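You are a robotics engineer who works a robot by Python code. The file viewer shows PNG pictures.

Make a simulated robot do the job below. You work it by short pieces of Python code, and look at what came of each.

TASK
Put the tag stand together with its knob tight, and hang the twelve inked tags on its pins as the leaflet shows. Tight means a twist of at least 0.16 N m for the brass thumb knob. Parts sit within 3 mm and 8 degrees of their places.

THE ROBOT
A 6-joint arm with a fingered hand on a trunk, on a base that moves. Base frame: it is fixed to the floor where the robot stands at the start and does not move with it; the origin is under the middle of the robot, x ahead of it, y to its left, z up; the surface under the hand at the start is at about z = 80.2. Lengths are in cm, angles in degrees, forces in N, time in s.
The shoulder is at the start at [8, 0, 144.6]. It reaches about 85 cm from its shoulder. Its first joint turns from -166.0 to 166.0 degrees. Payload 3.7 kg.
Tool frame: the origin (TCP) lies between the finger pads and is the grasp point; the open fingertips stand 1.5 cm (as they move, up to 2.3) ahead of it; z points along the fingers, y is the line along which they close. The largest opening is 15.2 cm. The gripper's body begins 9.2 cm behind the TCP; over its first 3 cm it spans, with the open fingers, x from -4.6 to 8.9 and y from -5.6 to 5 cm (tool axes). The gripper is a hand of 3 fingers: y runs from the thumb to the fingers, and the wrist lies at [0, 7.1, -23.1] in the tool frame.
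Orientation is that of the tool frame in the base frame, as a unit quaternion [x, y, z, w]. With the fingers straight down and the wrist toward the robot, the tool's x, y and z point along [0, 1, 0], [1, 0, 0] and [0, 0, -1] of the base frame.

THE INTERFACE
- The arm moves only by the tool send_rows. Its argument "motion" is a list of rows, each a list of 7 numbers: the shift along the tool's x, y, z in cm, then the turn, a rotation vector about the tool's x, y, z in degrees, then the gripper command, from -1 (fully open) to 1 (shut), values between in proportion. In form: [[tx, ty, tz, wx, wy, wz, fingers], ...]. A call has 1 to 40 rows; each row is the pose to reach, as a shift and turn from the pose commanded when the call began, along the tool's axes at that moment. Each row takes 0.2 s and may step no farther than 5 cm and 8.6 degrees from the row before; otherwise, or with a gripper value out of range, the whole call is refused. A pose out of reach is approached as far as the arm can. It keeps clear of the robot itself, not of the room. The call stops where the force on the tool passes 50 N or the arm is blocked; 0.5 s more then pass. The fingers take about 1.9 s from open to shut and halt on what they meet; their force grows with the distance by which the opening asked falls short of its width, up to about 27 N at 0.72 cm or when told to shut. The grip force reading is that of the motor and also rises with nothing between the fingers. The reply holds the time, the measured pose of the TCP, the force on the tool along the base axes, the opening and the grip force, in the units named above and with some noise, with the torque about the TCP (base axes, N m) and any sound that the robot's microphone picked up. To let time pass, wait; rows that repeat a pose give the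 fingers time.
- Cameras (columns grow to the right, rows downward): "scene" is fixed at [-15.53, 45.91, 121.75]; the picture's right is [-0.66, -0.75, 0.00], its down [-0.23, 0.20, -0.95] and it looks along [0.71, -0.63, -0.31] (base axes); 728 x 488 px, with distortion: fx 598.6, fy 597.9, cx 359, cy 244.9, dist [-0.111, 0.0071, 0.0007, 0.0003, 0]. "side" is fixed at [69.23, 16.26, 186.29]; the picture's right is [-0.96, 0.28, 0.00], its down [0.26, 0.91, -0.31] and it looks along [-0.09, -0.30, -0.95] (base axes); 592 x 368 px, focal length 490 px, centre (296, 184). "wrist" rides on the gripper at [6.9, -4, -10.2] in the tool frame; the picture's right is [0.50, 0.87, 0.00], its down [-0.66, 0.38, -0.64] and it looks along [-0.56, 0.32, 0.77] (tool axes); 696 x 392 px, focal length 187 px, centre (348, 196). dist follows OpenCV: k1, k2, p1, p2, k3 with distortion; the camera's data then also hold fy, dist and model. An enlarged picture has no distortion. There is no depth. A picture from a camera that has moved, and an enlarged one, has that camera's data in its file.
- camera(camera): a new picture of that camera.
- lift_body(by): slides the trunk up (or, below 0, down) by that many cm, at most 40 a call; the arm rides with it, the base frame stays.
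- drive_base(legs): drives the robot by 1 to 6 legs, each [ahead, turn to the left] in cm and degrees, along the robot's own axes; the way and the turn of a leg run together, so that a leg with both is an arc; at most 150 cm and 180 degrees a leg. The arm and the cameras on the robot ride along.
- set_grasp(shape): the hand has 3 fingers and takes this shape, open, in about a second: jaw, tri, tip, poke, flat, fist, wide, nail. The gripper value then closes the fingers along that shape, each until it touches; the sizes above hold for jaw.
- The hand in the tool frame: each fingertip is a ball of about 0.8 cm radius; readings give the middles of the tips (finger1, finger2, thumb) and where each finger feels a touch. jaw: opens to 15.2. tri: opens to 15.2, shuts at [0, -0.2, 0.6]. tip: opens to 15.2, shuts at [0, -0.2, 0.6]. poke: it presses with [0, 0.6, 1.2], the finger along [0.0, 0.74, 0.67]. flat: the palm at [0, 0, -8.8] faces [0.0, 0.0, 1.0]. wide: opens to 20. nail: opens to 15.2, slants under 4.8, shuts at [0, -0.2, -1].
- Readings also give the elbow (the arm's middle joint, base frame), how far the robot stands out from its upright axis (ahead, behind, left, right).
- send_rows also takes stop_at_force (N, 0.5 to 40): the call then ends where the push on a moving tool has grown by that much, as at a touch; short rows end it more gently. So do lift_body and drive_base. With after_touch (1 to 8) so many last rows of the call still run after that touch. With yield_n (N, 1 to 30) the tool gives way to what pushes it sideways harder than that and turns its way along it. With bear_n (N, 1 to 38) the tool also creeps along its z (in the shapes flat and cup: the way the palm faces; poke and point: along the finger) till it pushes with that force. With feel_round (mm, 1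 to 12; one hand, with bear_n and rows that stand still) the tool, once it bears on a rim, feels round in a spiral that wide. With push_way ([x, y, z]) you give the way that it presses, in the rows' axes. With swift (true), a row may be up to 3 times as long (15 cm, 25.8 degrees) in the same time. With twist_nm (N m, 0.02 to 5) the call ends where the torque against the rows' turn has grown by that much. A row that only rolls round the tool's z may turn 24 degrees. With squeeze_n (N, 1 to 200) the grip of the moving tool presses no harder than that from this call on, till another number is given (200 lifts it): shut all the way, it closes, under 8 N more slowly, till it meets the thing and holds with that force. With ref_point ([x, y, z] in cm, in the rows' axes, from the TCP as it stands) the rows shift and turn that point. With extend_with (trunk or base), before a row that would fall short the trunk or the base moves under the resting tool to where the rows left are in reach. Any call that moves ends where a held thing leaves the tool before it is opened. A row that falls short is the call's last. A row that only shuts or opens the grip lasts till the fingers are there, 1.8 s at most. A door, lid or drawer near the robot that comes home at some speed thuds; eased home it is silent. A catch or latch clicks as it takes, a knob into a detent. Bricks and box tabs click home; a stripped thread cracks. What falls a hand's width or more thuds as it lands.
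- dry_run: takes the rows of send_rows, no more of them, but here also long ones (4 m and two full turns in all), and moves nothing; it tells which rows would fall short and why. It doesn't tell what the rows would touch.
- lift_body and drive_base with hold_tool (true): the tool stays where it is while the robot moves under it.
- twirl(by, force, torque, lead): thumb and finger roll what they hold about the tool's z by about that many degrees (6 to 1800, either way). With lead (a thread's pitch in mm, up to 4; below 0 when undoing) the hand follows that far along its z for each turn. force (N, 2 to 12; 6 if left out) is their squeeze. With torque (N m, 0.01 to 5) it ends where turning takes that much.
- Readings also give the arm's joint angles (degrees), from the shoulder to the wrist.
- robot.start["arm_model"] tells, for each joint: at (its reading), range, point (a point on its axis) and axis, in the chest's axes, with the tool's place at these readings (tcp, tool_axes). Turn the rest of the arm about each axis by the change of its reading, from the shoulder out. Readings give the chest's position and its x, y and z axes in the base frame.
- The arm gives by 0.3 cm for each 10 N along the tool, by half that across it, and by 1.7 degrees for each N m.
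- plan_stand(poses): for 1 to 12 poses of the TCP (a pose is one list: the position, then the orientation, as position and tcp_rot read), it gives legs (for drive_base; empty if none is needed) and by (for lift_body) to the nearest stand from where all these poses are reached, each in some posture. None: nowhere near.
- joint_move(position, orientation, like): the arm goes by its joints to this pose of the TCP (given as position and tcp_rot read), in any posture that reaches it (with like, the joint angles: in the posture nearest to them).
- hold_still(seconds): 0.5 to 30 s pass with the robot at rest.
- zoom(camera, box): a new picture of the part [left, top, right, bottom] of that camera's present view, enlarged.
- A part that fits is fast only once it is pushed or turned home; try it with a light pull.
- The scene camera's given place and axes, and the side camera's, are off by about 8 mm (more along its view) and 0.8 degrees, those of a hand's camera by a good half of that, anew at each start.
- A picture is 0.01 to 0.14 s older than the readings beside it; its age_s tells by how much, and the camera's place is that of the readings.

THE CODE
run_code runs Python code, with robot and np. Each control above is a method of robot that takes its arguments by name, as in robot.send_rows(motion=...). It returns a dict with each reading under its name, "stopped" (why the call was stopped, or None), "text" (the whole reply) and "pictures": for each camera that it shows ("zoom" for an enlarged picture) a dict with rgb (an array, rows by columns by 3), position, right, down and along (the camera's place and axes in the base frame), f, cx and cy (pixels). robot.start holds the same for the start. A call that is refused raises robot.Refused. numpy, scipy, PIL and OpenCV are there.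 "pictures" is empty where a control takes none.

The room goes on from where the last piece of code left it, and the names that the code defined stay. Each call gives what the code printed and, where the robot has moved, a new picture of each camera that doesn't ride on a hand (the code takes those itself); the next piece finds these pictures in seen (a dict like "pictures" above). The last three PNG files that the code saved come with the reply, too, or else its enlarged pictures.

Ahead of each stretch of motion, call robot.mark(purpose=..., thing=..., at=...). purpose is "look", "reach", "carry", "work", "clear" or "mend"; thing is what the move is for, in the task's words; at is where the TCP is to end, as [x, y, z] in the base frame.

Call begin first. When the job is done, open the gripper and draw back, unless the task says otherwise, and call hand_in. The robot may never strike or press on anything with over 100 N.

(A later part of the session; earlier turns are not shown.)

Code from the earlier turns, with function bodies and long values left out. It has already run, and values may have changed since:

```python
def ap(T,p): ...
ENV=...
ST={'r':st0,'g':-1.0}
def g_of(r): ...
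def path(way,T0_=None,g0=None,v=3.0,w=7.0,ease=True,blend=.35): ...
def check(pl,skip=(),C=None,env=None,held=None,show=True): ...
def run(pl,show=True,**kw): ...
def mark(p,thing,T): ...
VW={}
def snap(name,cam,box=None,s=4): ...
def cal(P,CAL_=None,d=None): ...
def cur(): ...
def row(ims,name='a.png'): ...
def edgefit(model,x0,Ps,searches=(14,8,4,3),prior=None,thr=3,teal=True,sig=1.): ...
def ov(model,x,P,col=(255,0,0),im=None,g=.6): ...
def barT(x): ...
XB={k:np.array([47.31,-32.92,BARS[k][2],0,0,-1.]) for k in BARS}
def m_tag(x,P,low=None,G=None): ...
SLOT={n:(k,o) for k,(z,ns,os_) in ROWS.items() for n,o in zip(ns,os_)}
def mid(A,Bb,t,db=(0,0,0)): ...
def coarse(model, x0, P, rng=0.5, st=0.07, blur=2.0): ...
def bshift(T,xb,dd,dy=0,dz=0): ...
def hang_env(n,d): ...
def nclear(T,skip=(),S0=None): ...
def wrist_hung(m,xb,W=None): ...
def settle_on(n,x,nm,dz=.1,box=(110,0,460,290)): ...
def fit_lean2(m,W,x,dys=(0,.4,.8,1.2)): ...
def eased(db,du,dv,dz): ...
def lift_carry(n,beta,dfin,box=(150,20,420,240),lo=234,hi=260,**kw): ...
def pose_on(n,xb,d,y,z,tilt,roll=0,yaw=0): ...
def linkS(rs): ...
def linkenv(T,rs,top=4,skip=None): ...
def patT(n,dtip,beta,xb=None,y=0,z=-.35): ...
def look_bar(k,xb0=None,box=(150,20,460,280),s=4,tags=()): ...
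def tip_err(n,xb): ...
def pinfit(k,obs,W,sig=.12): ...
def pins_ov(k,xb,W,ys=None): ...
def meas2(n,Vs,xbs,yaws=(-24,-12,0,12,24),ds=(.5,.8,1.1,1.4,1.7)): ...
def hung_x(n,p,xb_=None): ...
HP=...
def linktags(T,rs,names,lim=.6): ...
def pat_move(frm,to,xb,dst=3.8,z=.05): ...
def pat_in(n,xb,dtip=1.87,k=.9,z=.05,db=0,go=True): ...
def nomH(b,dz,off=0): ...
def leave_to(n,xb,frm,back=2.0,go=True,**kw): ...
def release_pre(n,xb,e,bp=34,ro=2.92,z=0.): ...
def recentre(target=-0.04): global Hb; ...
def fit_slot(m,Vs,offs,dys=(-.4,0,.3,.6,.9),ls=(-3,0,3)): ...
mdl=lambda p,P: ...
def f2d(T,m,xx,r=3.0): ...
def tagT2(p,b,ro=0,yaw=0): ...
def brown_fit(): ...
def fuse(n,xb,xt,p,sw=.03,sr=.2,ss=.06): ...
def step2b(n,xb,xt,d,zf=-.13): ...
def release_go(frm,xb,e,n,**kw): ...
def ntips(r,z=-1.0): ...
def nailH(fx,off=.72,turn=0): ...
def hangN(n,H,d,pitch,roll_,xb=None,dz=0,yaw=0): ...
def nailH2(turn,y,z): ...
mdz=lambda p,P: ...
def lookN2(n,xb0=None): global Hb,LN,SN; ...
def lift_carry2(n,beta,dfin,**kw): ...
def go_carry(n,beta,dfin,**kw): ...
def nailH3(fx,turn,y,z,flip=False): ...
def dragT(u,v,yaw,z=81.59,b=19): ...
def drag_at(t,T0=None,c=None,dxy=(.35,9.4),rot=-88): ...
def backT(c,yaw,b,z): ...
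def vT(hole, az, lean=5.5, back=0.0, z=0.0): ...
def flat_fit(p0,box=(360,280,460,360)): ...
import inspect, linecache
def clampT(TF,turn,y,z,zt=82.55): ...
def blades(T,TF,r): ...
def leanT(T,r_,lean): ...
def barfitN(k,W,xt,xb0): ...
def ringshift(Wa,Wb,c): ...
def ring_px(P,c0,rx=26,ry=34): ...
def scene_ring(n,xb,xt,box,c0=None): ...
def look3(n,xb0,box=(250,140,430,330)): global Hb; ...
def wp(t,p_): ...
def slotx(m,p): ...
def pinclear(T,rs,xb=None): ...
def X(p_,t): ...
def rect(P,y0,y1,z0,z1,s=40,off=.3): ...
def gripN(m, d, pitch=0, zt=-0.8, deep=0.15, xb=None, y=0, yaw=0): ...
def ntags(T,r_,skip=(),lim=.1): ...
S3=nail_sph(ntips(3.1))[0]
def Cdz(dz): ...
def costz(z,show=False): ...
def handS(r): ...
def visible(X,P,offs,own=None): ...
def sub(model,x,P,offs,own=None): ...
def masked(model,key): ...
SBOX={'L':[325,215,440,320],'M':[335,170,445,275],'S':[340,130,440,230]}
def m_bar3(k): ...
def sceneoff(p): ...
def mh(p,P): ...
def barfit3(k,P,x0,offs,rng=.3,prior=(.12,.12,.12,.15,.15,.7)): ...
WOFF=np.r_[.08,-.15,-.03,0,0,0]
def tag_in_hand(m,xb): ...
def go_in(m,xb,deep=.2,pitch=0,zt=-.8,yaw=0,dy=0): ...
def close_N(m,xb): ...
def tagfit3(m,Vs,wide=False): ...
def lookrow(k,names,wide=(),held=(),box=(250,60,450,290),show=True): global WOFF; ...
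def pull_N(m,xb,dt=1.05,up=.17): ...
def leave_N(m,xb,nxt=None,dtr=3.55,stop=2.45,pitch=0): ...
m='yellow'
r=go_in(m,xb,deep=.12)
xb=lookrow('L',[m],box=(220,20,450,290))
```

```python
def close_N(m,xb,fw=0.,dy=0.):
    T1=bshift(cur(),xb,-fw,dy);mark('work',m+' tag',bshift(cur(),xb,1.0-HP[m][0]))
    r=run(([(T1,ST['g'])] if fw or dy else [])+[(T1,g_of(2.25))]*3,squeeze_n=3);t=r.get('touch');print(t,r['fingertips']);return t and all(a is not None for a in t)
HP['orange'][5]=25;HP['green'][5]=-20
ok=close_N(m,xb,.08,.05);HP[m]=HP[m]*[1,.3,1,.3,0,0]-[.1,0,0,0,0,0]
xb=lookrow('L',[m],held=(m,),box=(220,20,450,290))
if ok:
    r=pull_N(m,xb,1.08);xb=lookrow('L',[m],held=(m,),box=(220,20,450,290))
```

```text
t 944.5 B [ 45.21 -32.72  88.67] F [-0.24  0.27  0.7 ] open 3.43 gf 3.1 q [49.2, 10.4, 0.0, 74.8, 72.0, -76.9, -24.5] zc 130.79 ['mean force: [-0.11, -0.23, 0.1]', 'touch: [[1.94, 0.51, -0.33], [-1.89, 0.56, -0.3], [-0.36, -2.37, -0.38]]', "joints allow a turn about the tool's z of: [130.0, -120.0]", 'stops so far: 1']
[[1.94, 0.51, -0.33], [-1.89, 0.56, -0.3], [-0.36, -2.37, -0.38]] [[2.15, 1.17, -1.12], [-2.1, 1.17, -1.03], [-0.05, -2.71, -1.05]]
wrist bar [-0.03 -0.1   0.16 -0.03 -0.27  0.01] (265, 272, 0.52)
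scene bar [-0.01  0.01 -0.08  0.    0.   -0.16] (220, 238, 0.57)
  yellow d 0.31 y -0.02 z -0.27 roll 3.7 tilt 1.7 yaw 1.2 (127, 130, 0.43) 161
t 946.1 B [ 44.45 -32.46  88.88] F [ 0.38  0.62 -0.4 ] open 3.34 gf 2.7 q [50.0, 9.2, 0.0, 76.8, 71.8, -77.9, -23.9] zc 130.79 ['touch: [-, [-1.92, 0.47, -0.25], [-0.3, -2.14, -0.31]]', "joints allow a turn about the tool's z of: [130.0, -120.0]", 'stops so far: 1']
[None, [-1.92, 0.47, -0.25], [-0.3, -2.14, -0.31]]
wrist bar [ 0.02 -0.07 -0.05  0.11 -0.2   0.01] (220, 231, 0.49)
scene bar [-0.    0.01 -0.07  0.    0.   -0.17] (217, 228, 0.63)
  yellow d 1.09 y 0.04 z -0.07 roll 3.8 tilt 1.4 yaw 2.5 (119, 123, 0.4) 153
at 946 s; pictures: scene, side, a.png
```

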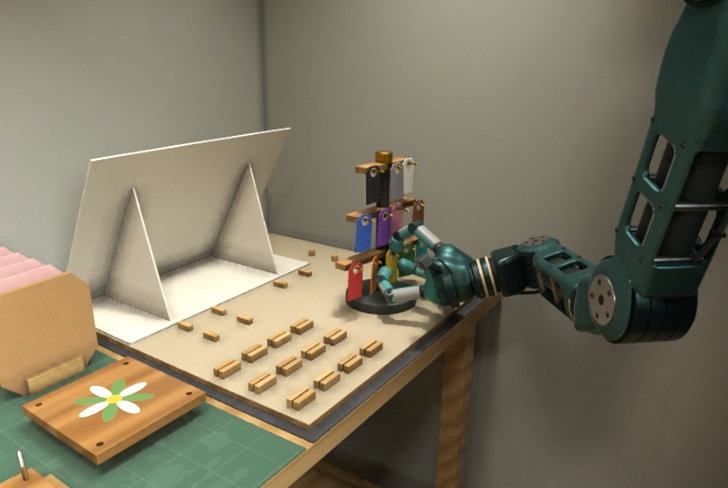

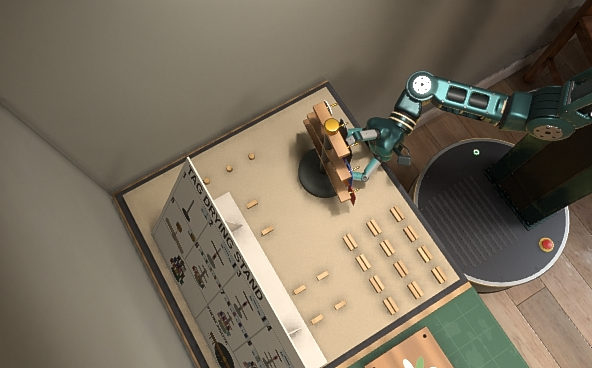

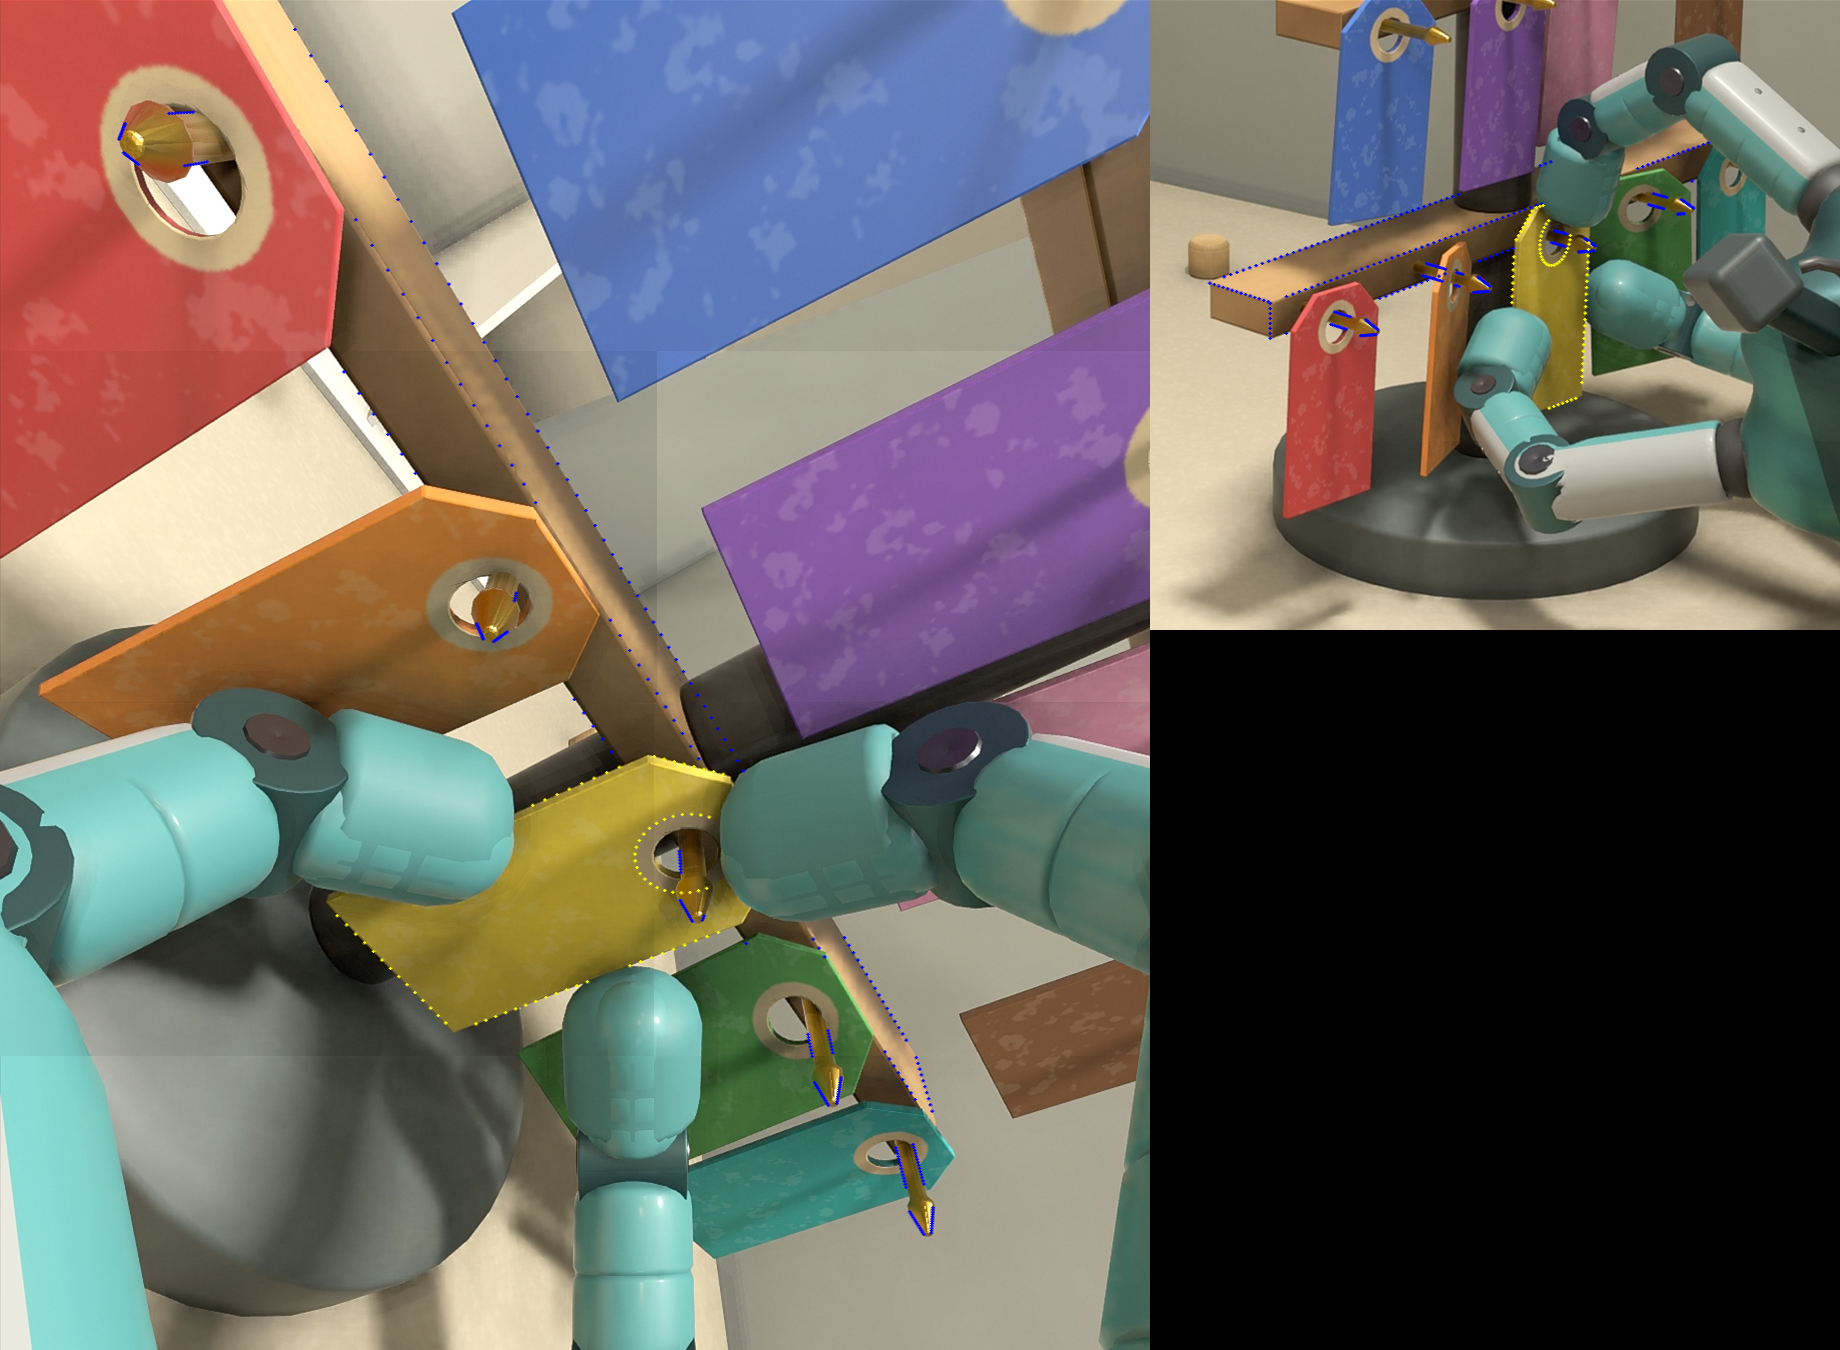

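```python
src=inspect.getsource(leave_N).replace('1.03-p[0]','1.07-p[0]');exec(src)
r=leave_N('yellow',xb,'teal')
xb=lookrow('L',['orange','yellow','green','teal'],wide=('orange','green'),box=(200,0,450,280))
```

```text
[(1.39, 'pL2'), (2.0, 'pL2'), (1.72, 'pL1'), (1.77, 'pL1'), (1.96, 'pL0'), (1.67, 'pL0'), (1.37, 'pL0'), (1.37, 'pL0')] [1.76, 2.13, 1.84, 2.07, 2.11, 1.86, 1.47, 1.47]
rows 8 unreach [] clear [(5.34, 'wall', 'wrist', 6), (10.1, 'column', 'arm', 0), (13.04, 'table', 'wrist', 0)]
  qmin [ 52.   6.  61.  71. -87. -33.] qmax [ 62.  20.  80.  72. -80. -25.] maxstep [2. 3. 4. 0. 2. 2.]
t 948.3 B [ 43.16 -32.25  88.8 ] F [-0.2  -0.36  0.3 ] open 4.69 gf 0.0 q [51.4, 7.6, 0.0, 79.0, 71.7, -79.4, -23.8] zc 130.79 ["joints allow a turn about the tool's z of: [130.0, -120.0]", 'stops so far: 1']
t 950.2 B [ 41.11 -41.    88.38] F [ 0.16 -0.56  0.6 ] open 4.69 gf 0.0 q [61.5, 19.7, 0.0, 60.8, 71.3, -86.9, -32.9] zc 130.79 ["joints allow a turn about the tool's z of: [50.0, -190.0]", 'stops so far: 1']
wrist bar [ 0.24  0.01  0.09 -0.3  -0.44 -0.69] (128, 153, 0.55)
scene bar [-0.    0.01 -0.07  0.    0.   -0.15] (302, 316, 0.54)
  orange d 1.11 y -0.15 z -0.28 roll 4.6 tilt -1.4 yaw 24.2 (111, 116, 0.36) 127
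  yellow d 0.99 y -0.06 z -0.24 roll 0.3 tilt -0.2 yaw 2.1 (103, 116, 0.53) 243
  green  d 0.73 y 0.08 z -0.28 roll -4.1 tilt -1.3 yaw -23.2 (138, 146, 0.52) 219
  teal   d 0.61 y -0.05 z -0.32 roll -1.8 tilt 1.3 yaw -1.1 (137, 148, 0.51) 210
at 950 s; pictures: scene, side, a.png
```

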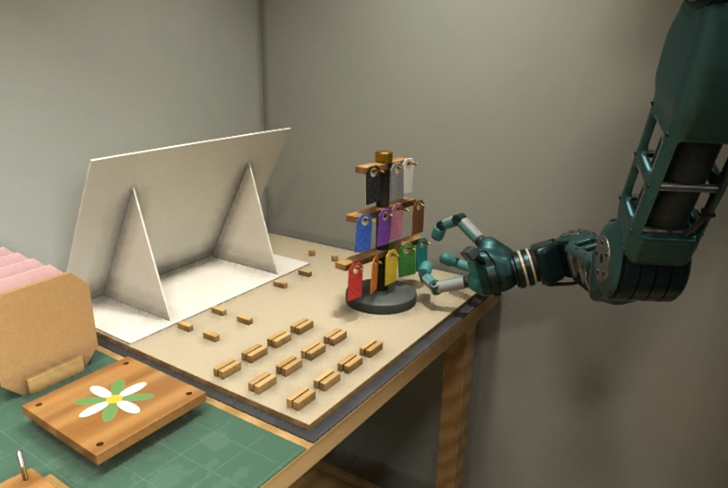

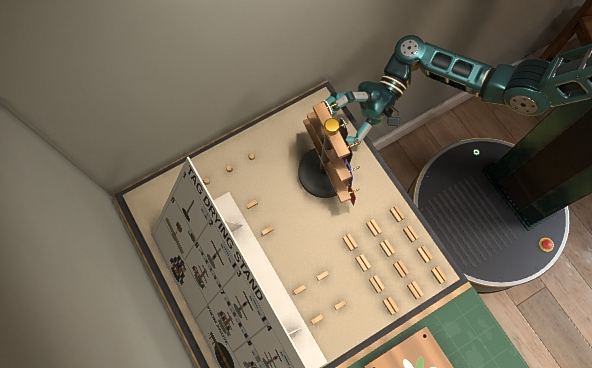

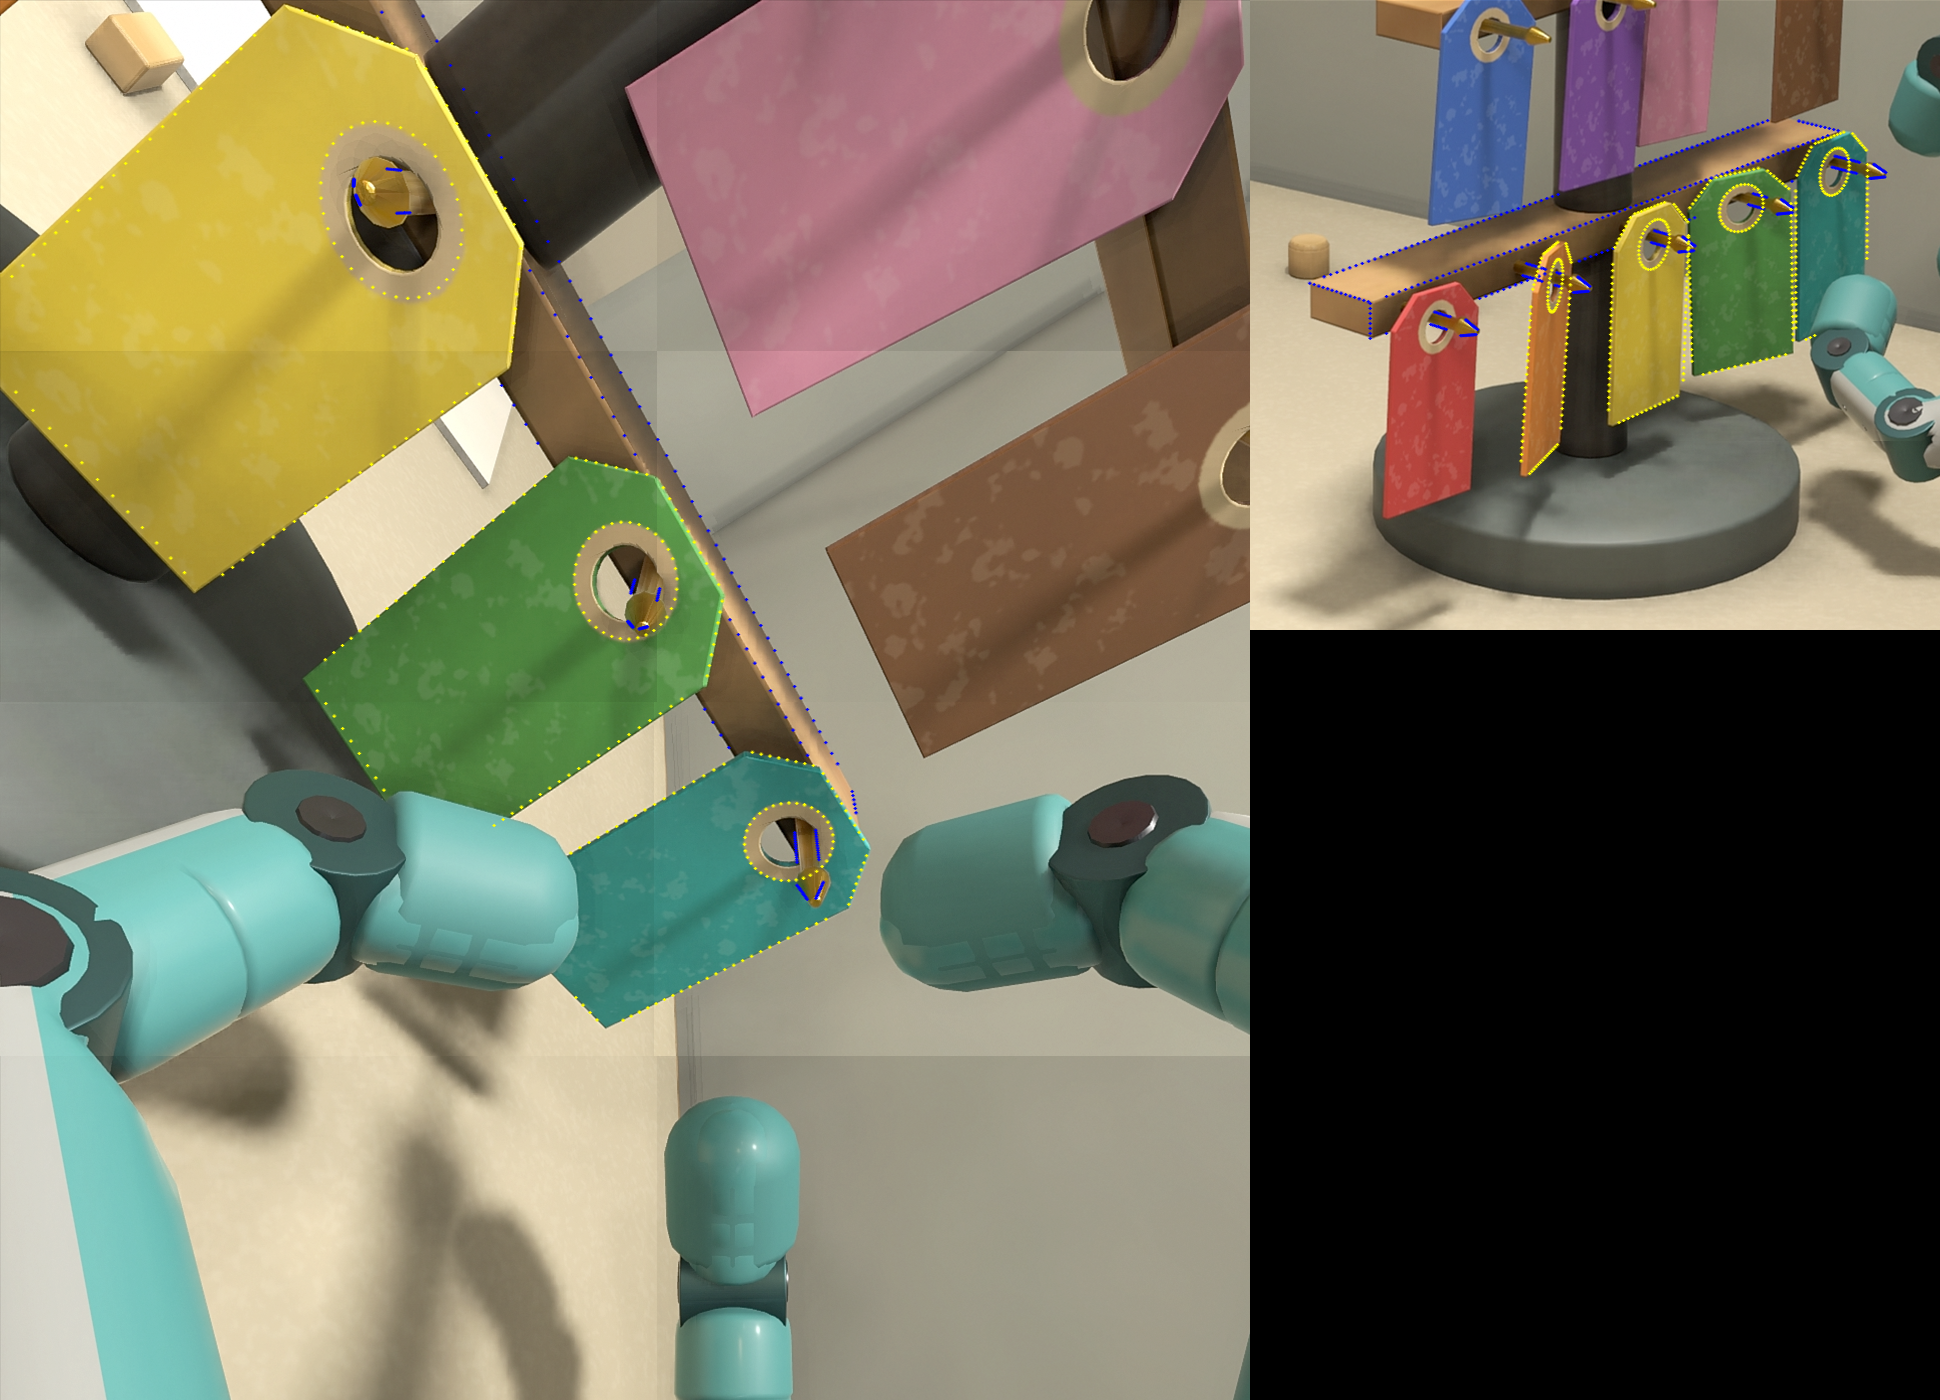

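```python
def hp3(p):
    y=-2.0*np.sin(np.radians(p[1]));a=np.radians(p[2]);return np.array([p[0]+y*np.sin(a),y*np.cos(a),-.285,p[1],0,p[2]])
def tagfit4(m,Vs,wide=False,draw=True):
    k,o=SLOT[m];md0=lambda p,P:m_tag(hung_x(m,hp3(p),P['offs'][k]),P);res_=[];p0=HP[m][[0,3,5]]
    starts=[p0+[dd,0,0] for dd in(0,-.15,.15)]+([np.array([d_,0,yw]) for d_ in np.unique(np.clip(p0[0]+np.array([-.5,-.25,0,.25]),.2,1.75)) for yw in(-40,-30,-20,-10,0,10,20,30,40)] if wide else [])
    for p_ in starts:
        for P in Vs:P['tc']=ap(np.linalg.inv(barT(hung_x(m,hp3(p_),P['offs'][k]))),cal(P)['position']);P['kt']=sub(md0,p_,P,P['offs'],m)
        Vv_=[P for P in Vs if any(k_.any() for k_ in P['kt'])]
        if not Vv_:continue
        nv=sum(k_.sum() for P in Vv_ for k_ in P['kt'])
        p,info=edgefit(masked(md0,'kt'),p_,Vv_,searches=(8,5,3),prior=[.5,6,12],teal=False);res_.append((info[0]/(nv+20)-.2*info[2],p,info,nv))
    if not res_:print(m,'hidden');return
    _,p,info,nv=max(res_,key=lambda a:a[0]);HP[m]=hp3(p);hang_env(m,float(p[0]));print('  %-6s d %.2f roll %.1f yaw %.1f'%(m,*p),info,nv)
    for P in Vs:
        P['tc']=ap(np.linalg.inv(barT(hung_x(m,HP[m],P['offs'][k]))),cal(P)['position']);P['kt']=sub(md0,p,P,P['offs'],m)
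        if draw and any(k_.any() for k_ in P['kt']):P['im']=ov(masked(md0,'kt'),p,P,im=P['im'],col=(255,255,0))
def wristfit(W,k,names,x0):
    # bar and hanging tags together fix the wrist camera's place
    Pc=cal(W);W['bc']=ap(np.linalg.inv(barT(x0)),Pc['position']);W['bok']=None;mb=m_bar3(k);tcs={m:ap(np.linalg.inv(barT(hung_x(m,HP[m],x0))),Pc['position']) for m in names}
    def mt(m):
        def f(x,P):P['tc']=tcs[m];return m_tag(hung_x(m,HP[m],x),P)
        return f
    offs={kk:XB[kk]+(x0-XB[k])*[1,1,1,0,0,0] for kk in XB};parts=[(mb,sub(mb,x0,W,offs))]+[(mt(m),sub(mt(m),x0,W,offs,m)) for m in names]
    mm=lambda x,P:[c[k_] for f,ks_ in parts for c,k_ in zip(f(x,P),ks_) if k_.any()]
    x1=coarse(mm,x0,W,.3,.3/8)[0];x,info=edgefit(mm,x1,[W],searches=(8,5,3),prior=[.15,.15,.15,.15,.15,.6],teal=False);print('wrist',x-XB[k],info)
    W['offs']={kk:XB[kk]+(x-XB[k])*([1,1,1,0,0,0] if kk!=k else 1) for kk in XB};W['im']=ov(mm,x,W,g=.8,col=(0,0,255));return x
def look2(k,names,wide=(),box=(220,20,450,290),use=None,show=True):
    global WOFF
    W=snap('w_last','wrist',list(box),5);Cc=snap('Cs','scene',SBOX[k],6);W['hs']=Cc['hs']=handS(ST['r'])
    Cc['offs']={kk:XB[kk]+np.r_[0,0,-.05,0,0,0] for kk in XB};x,info,mm=barfit3(k,Cc,Cc['offs'][k],Cc['offs']);print('scene',x-XB[k],info);Cc['offs'][k]=x;Cc['im']=ov(mm,x,Cc,g=.8,col=(0,0,255))
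    for m in names:tagfit4(m,[Cc],m in wide)
    xw=wristfit(W,k,names if use is None else use,XB[k]+WOFF+np.r_[0,0,0,0,0,x[5]-XB[k][5]]);WOFF=(xw-XB[k])*[1,1,1,0,0,0]
    if show:row([W['im'],Cc['im']])
    return xw
WOFF=np.r_[.05,0,.05,0,0,0]
xb=look2('L',['red','orange','yellow','green','teal'],box=(200,0,450,280))
print('both');[tagfit4(m,[VW['w_last'],VW['Cs']],draw=False) for m in('yellow','green','teal')];
```

```text
scene [-0.    0.01 -0.07  0.    0.   -0.16] (313, 329, 0.55)
  red    d 0.99 roll 3.0 yaw 0.6 (98, 100, 0.65) 124
  orange d 1.12 roll 10.0 yaw 24.4 (83, 91, 0.55) 124
  yellow d 0.95 roll 0.9 yaw 4.0 (99, 100, 0.6) 124
  green  d 0.79 roll -3.6 yaw -23.9 (80, 94, 0.46) 115
  teal   d 0.70 roll -2.9 yaw 0.5 (85, 85, 0.35) 103
wrist [ 0.11 -0.02  0.12 -0.13 -0.23 -0.46] (304, 355, 0.55)
both
  yellow d 0.95 roll 1.1 yaw 4.0 (126, 148, 0.56) 243
  green  d 0.83 roll -4.6 yaw -25.1 (159, 168, 0.54) 237
  teal   d 0.69 roll -2.7 yaw 0.1 (158, 160, 0.43) 191
at 950 s; pictures: a.png
```

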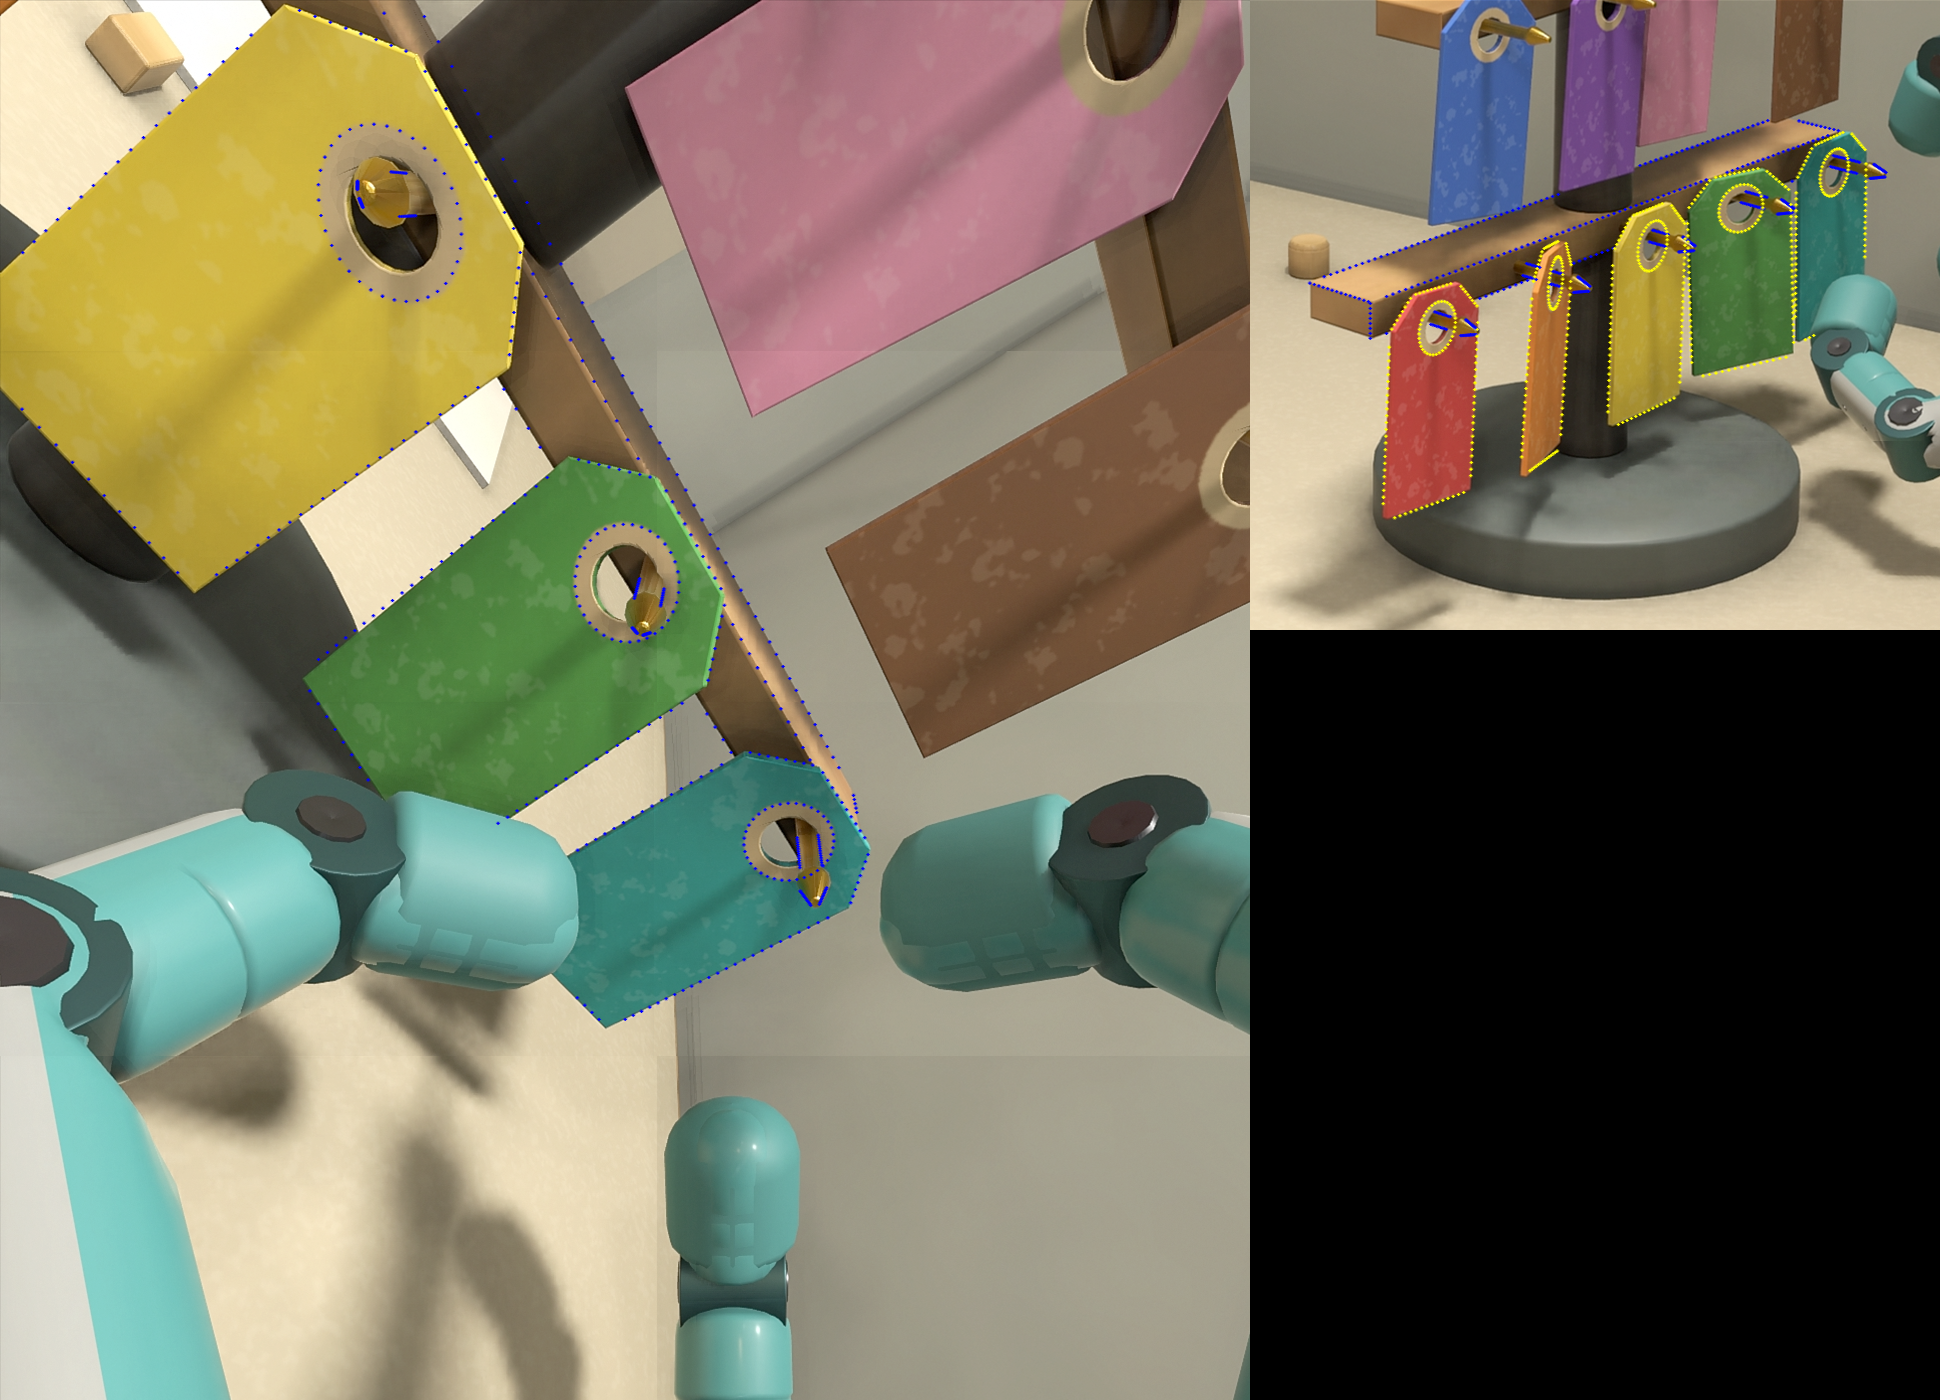

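```python
xb=look2('L',['red','orange','yellow','green','teal'],box=(200,0,450,280))
a=robot.camera(camera='scene')['pictures']['scene']['rgb'];b=robot.camera(camera='wrist')['pictures']['wrist']['rgb']
from PIL import Image
im=np.zeros((488,728+696,3),np.uint8);im[:,:728]=a;im[:392,728:]=b;Image.fromarray(im).save('ov.png')
```

```text
scene [-0.    0.01 -0.07  0.    0.   -0.16] (316, 332, 0.53)
  red    d 0.99 roll 3.0 yaw 0.6 (103, 105, 0.69) 124
  orange d 1.12 roll 10.1 yaw 24.4 (79, 88, 0.5) 124
  yellow d 0.96 roll 0.9 yaw 4.0 (98, 99, 0.62) 124
  green  d 0.81 roll -4.0 yaw -25.7 (82, 89, 0.59) 114
  teal   d 0.70 roll -2.9 yaw 0.5 (91, 92, 0.35) 103
wrist [ 0.1  -0.02  0.12 -0.1  -0.21 -0.26] (326, 366, 0.59)
at 950 s; pictures: a.png, ov.png
```

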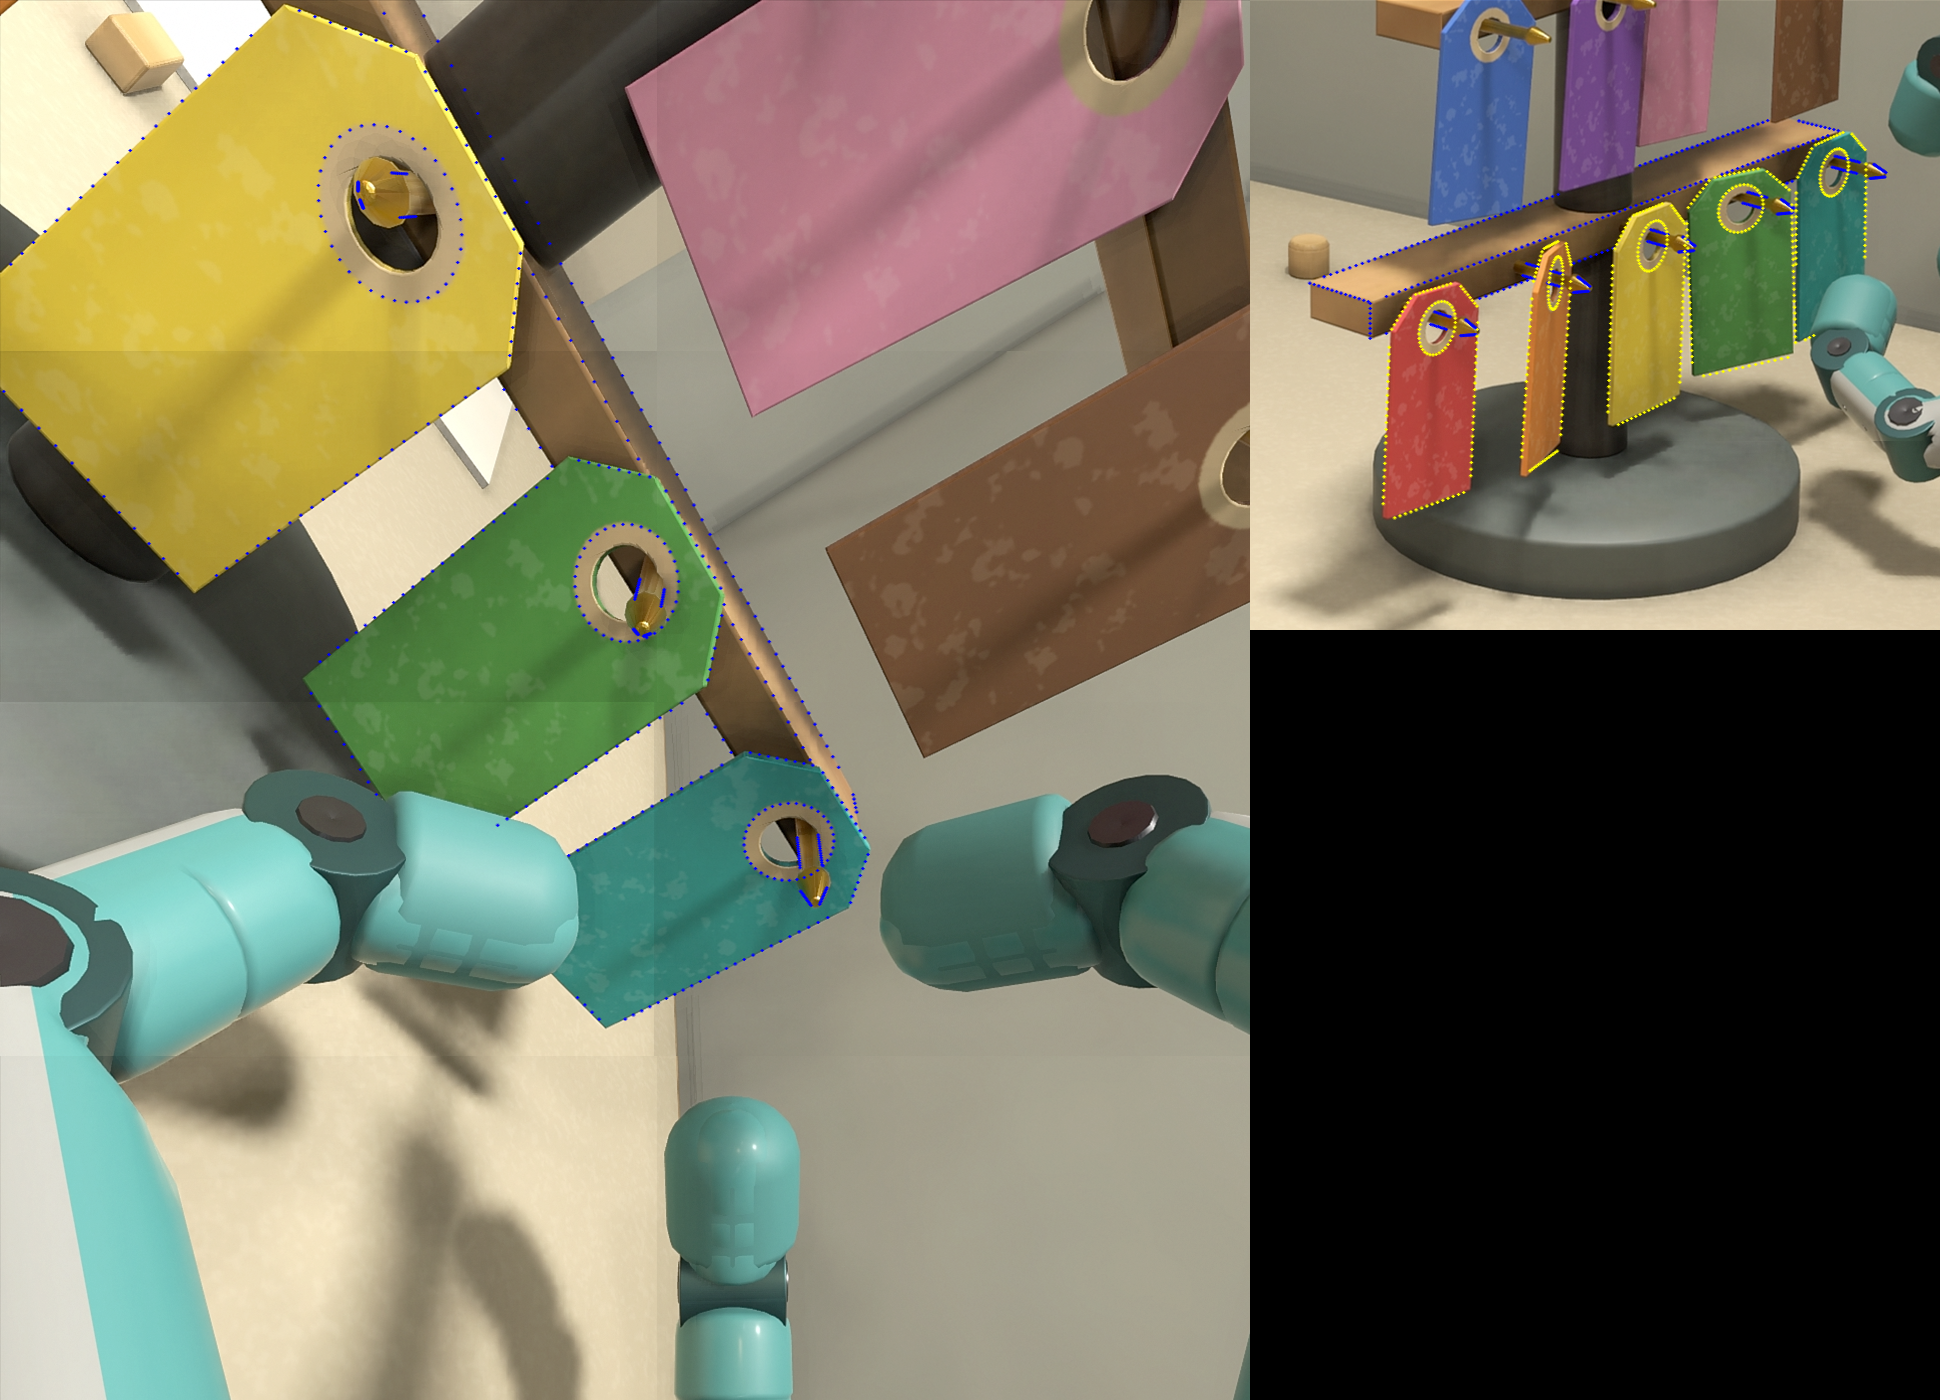

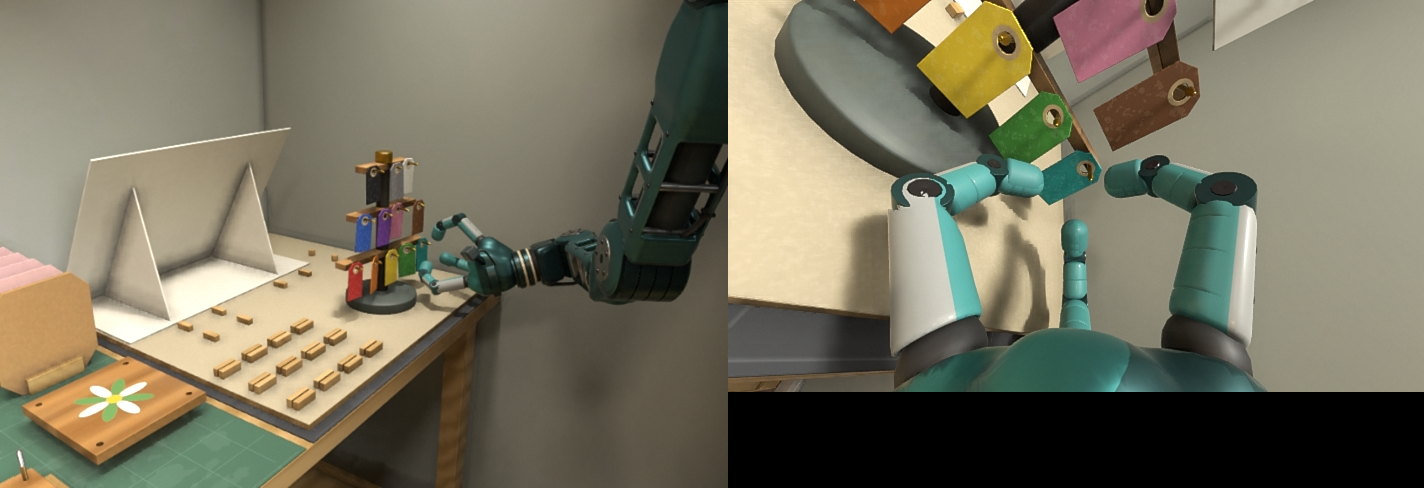

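```python
m='teal';print(ntags(gripN(m,HP[m][0],0,-.8,.12,xb),3.1,lim=.3))
r=go_in(m,xb,deep=.12);print(r.get('stopped'),r.get('touch'),r['fingertips'])
xb=lookrow('L',[m],box=(220,20,450,290));H=tag_in_hand(m,xb)
```

```text
{'green': ('th9', -0.72), 'brown': ('f19', -0.36)}
t 952.8 B [ 43.62 -41.48  88.76] F [ 0.03  0.1  -0.2 ] open 4.69 gf 0.1 q [58.6, 23.4, 0.0, 55.2, 72.3, -83.8, -33.8] zc 130.79 ["joints allow a turn about the tool's z of: [40.0, -130.0]", 'stops so far: 1']
None None [[2.71, 1.46, -1.0], [-2.72, 1.6, -0.86], [-0.09, -3.04, -1.01]]
wrist bar [-0.09 -0.05  0.21  0.04 -0.05  0.29] (159, 169, 0.58)
scene bar [ 0.    0.01 -0.08  0.    0.   -0.11] (300, 321, 0.49)
  teal   d 0.70 y 0.07 z -0.29 roll -2.4 tilt 0.4 yaw -0.2 (170, 171, 0.5) 201
hole in hand [ 0.73  0.17 -0.25] tips in tag [array([-0.77, -0.23,  2.35]), array([-0.6 , -2.86, -2.4 ]), array([-0.74,  2.47, -2.21])]
at 953 s; pictures: scene, side, a.png
```

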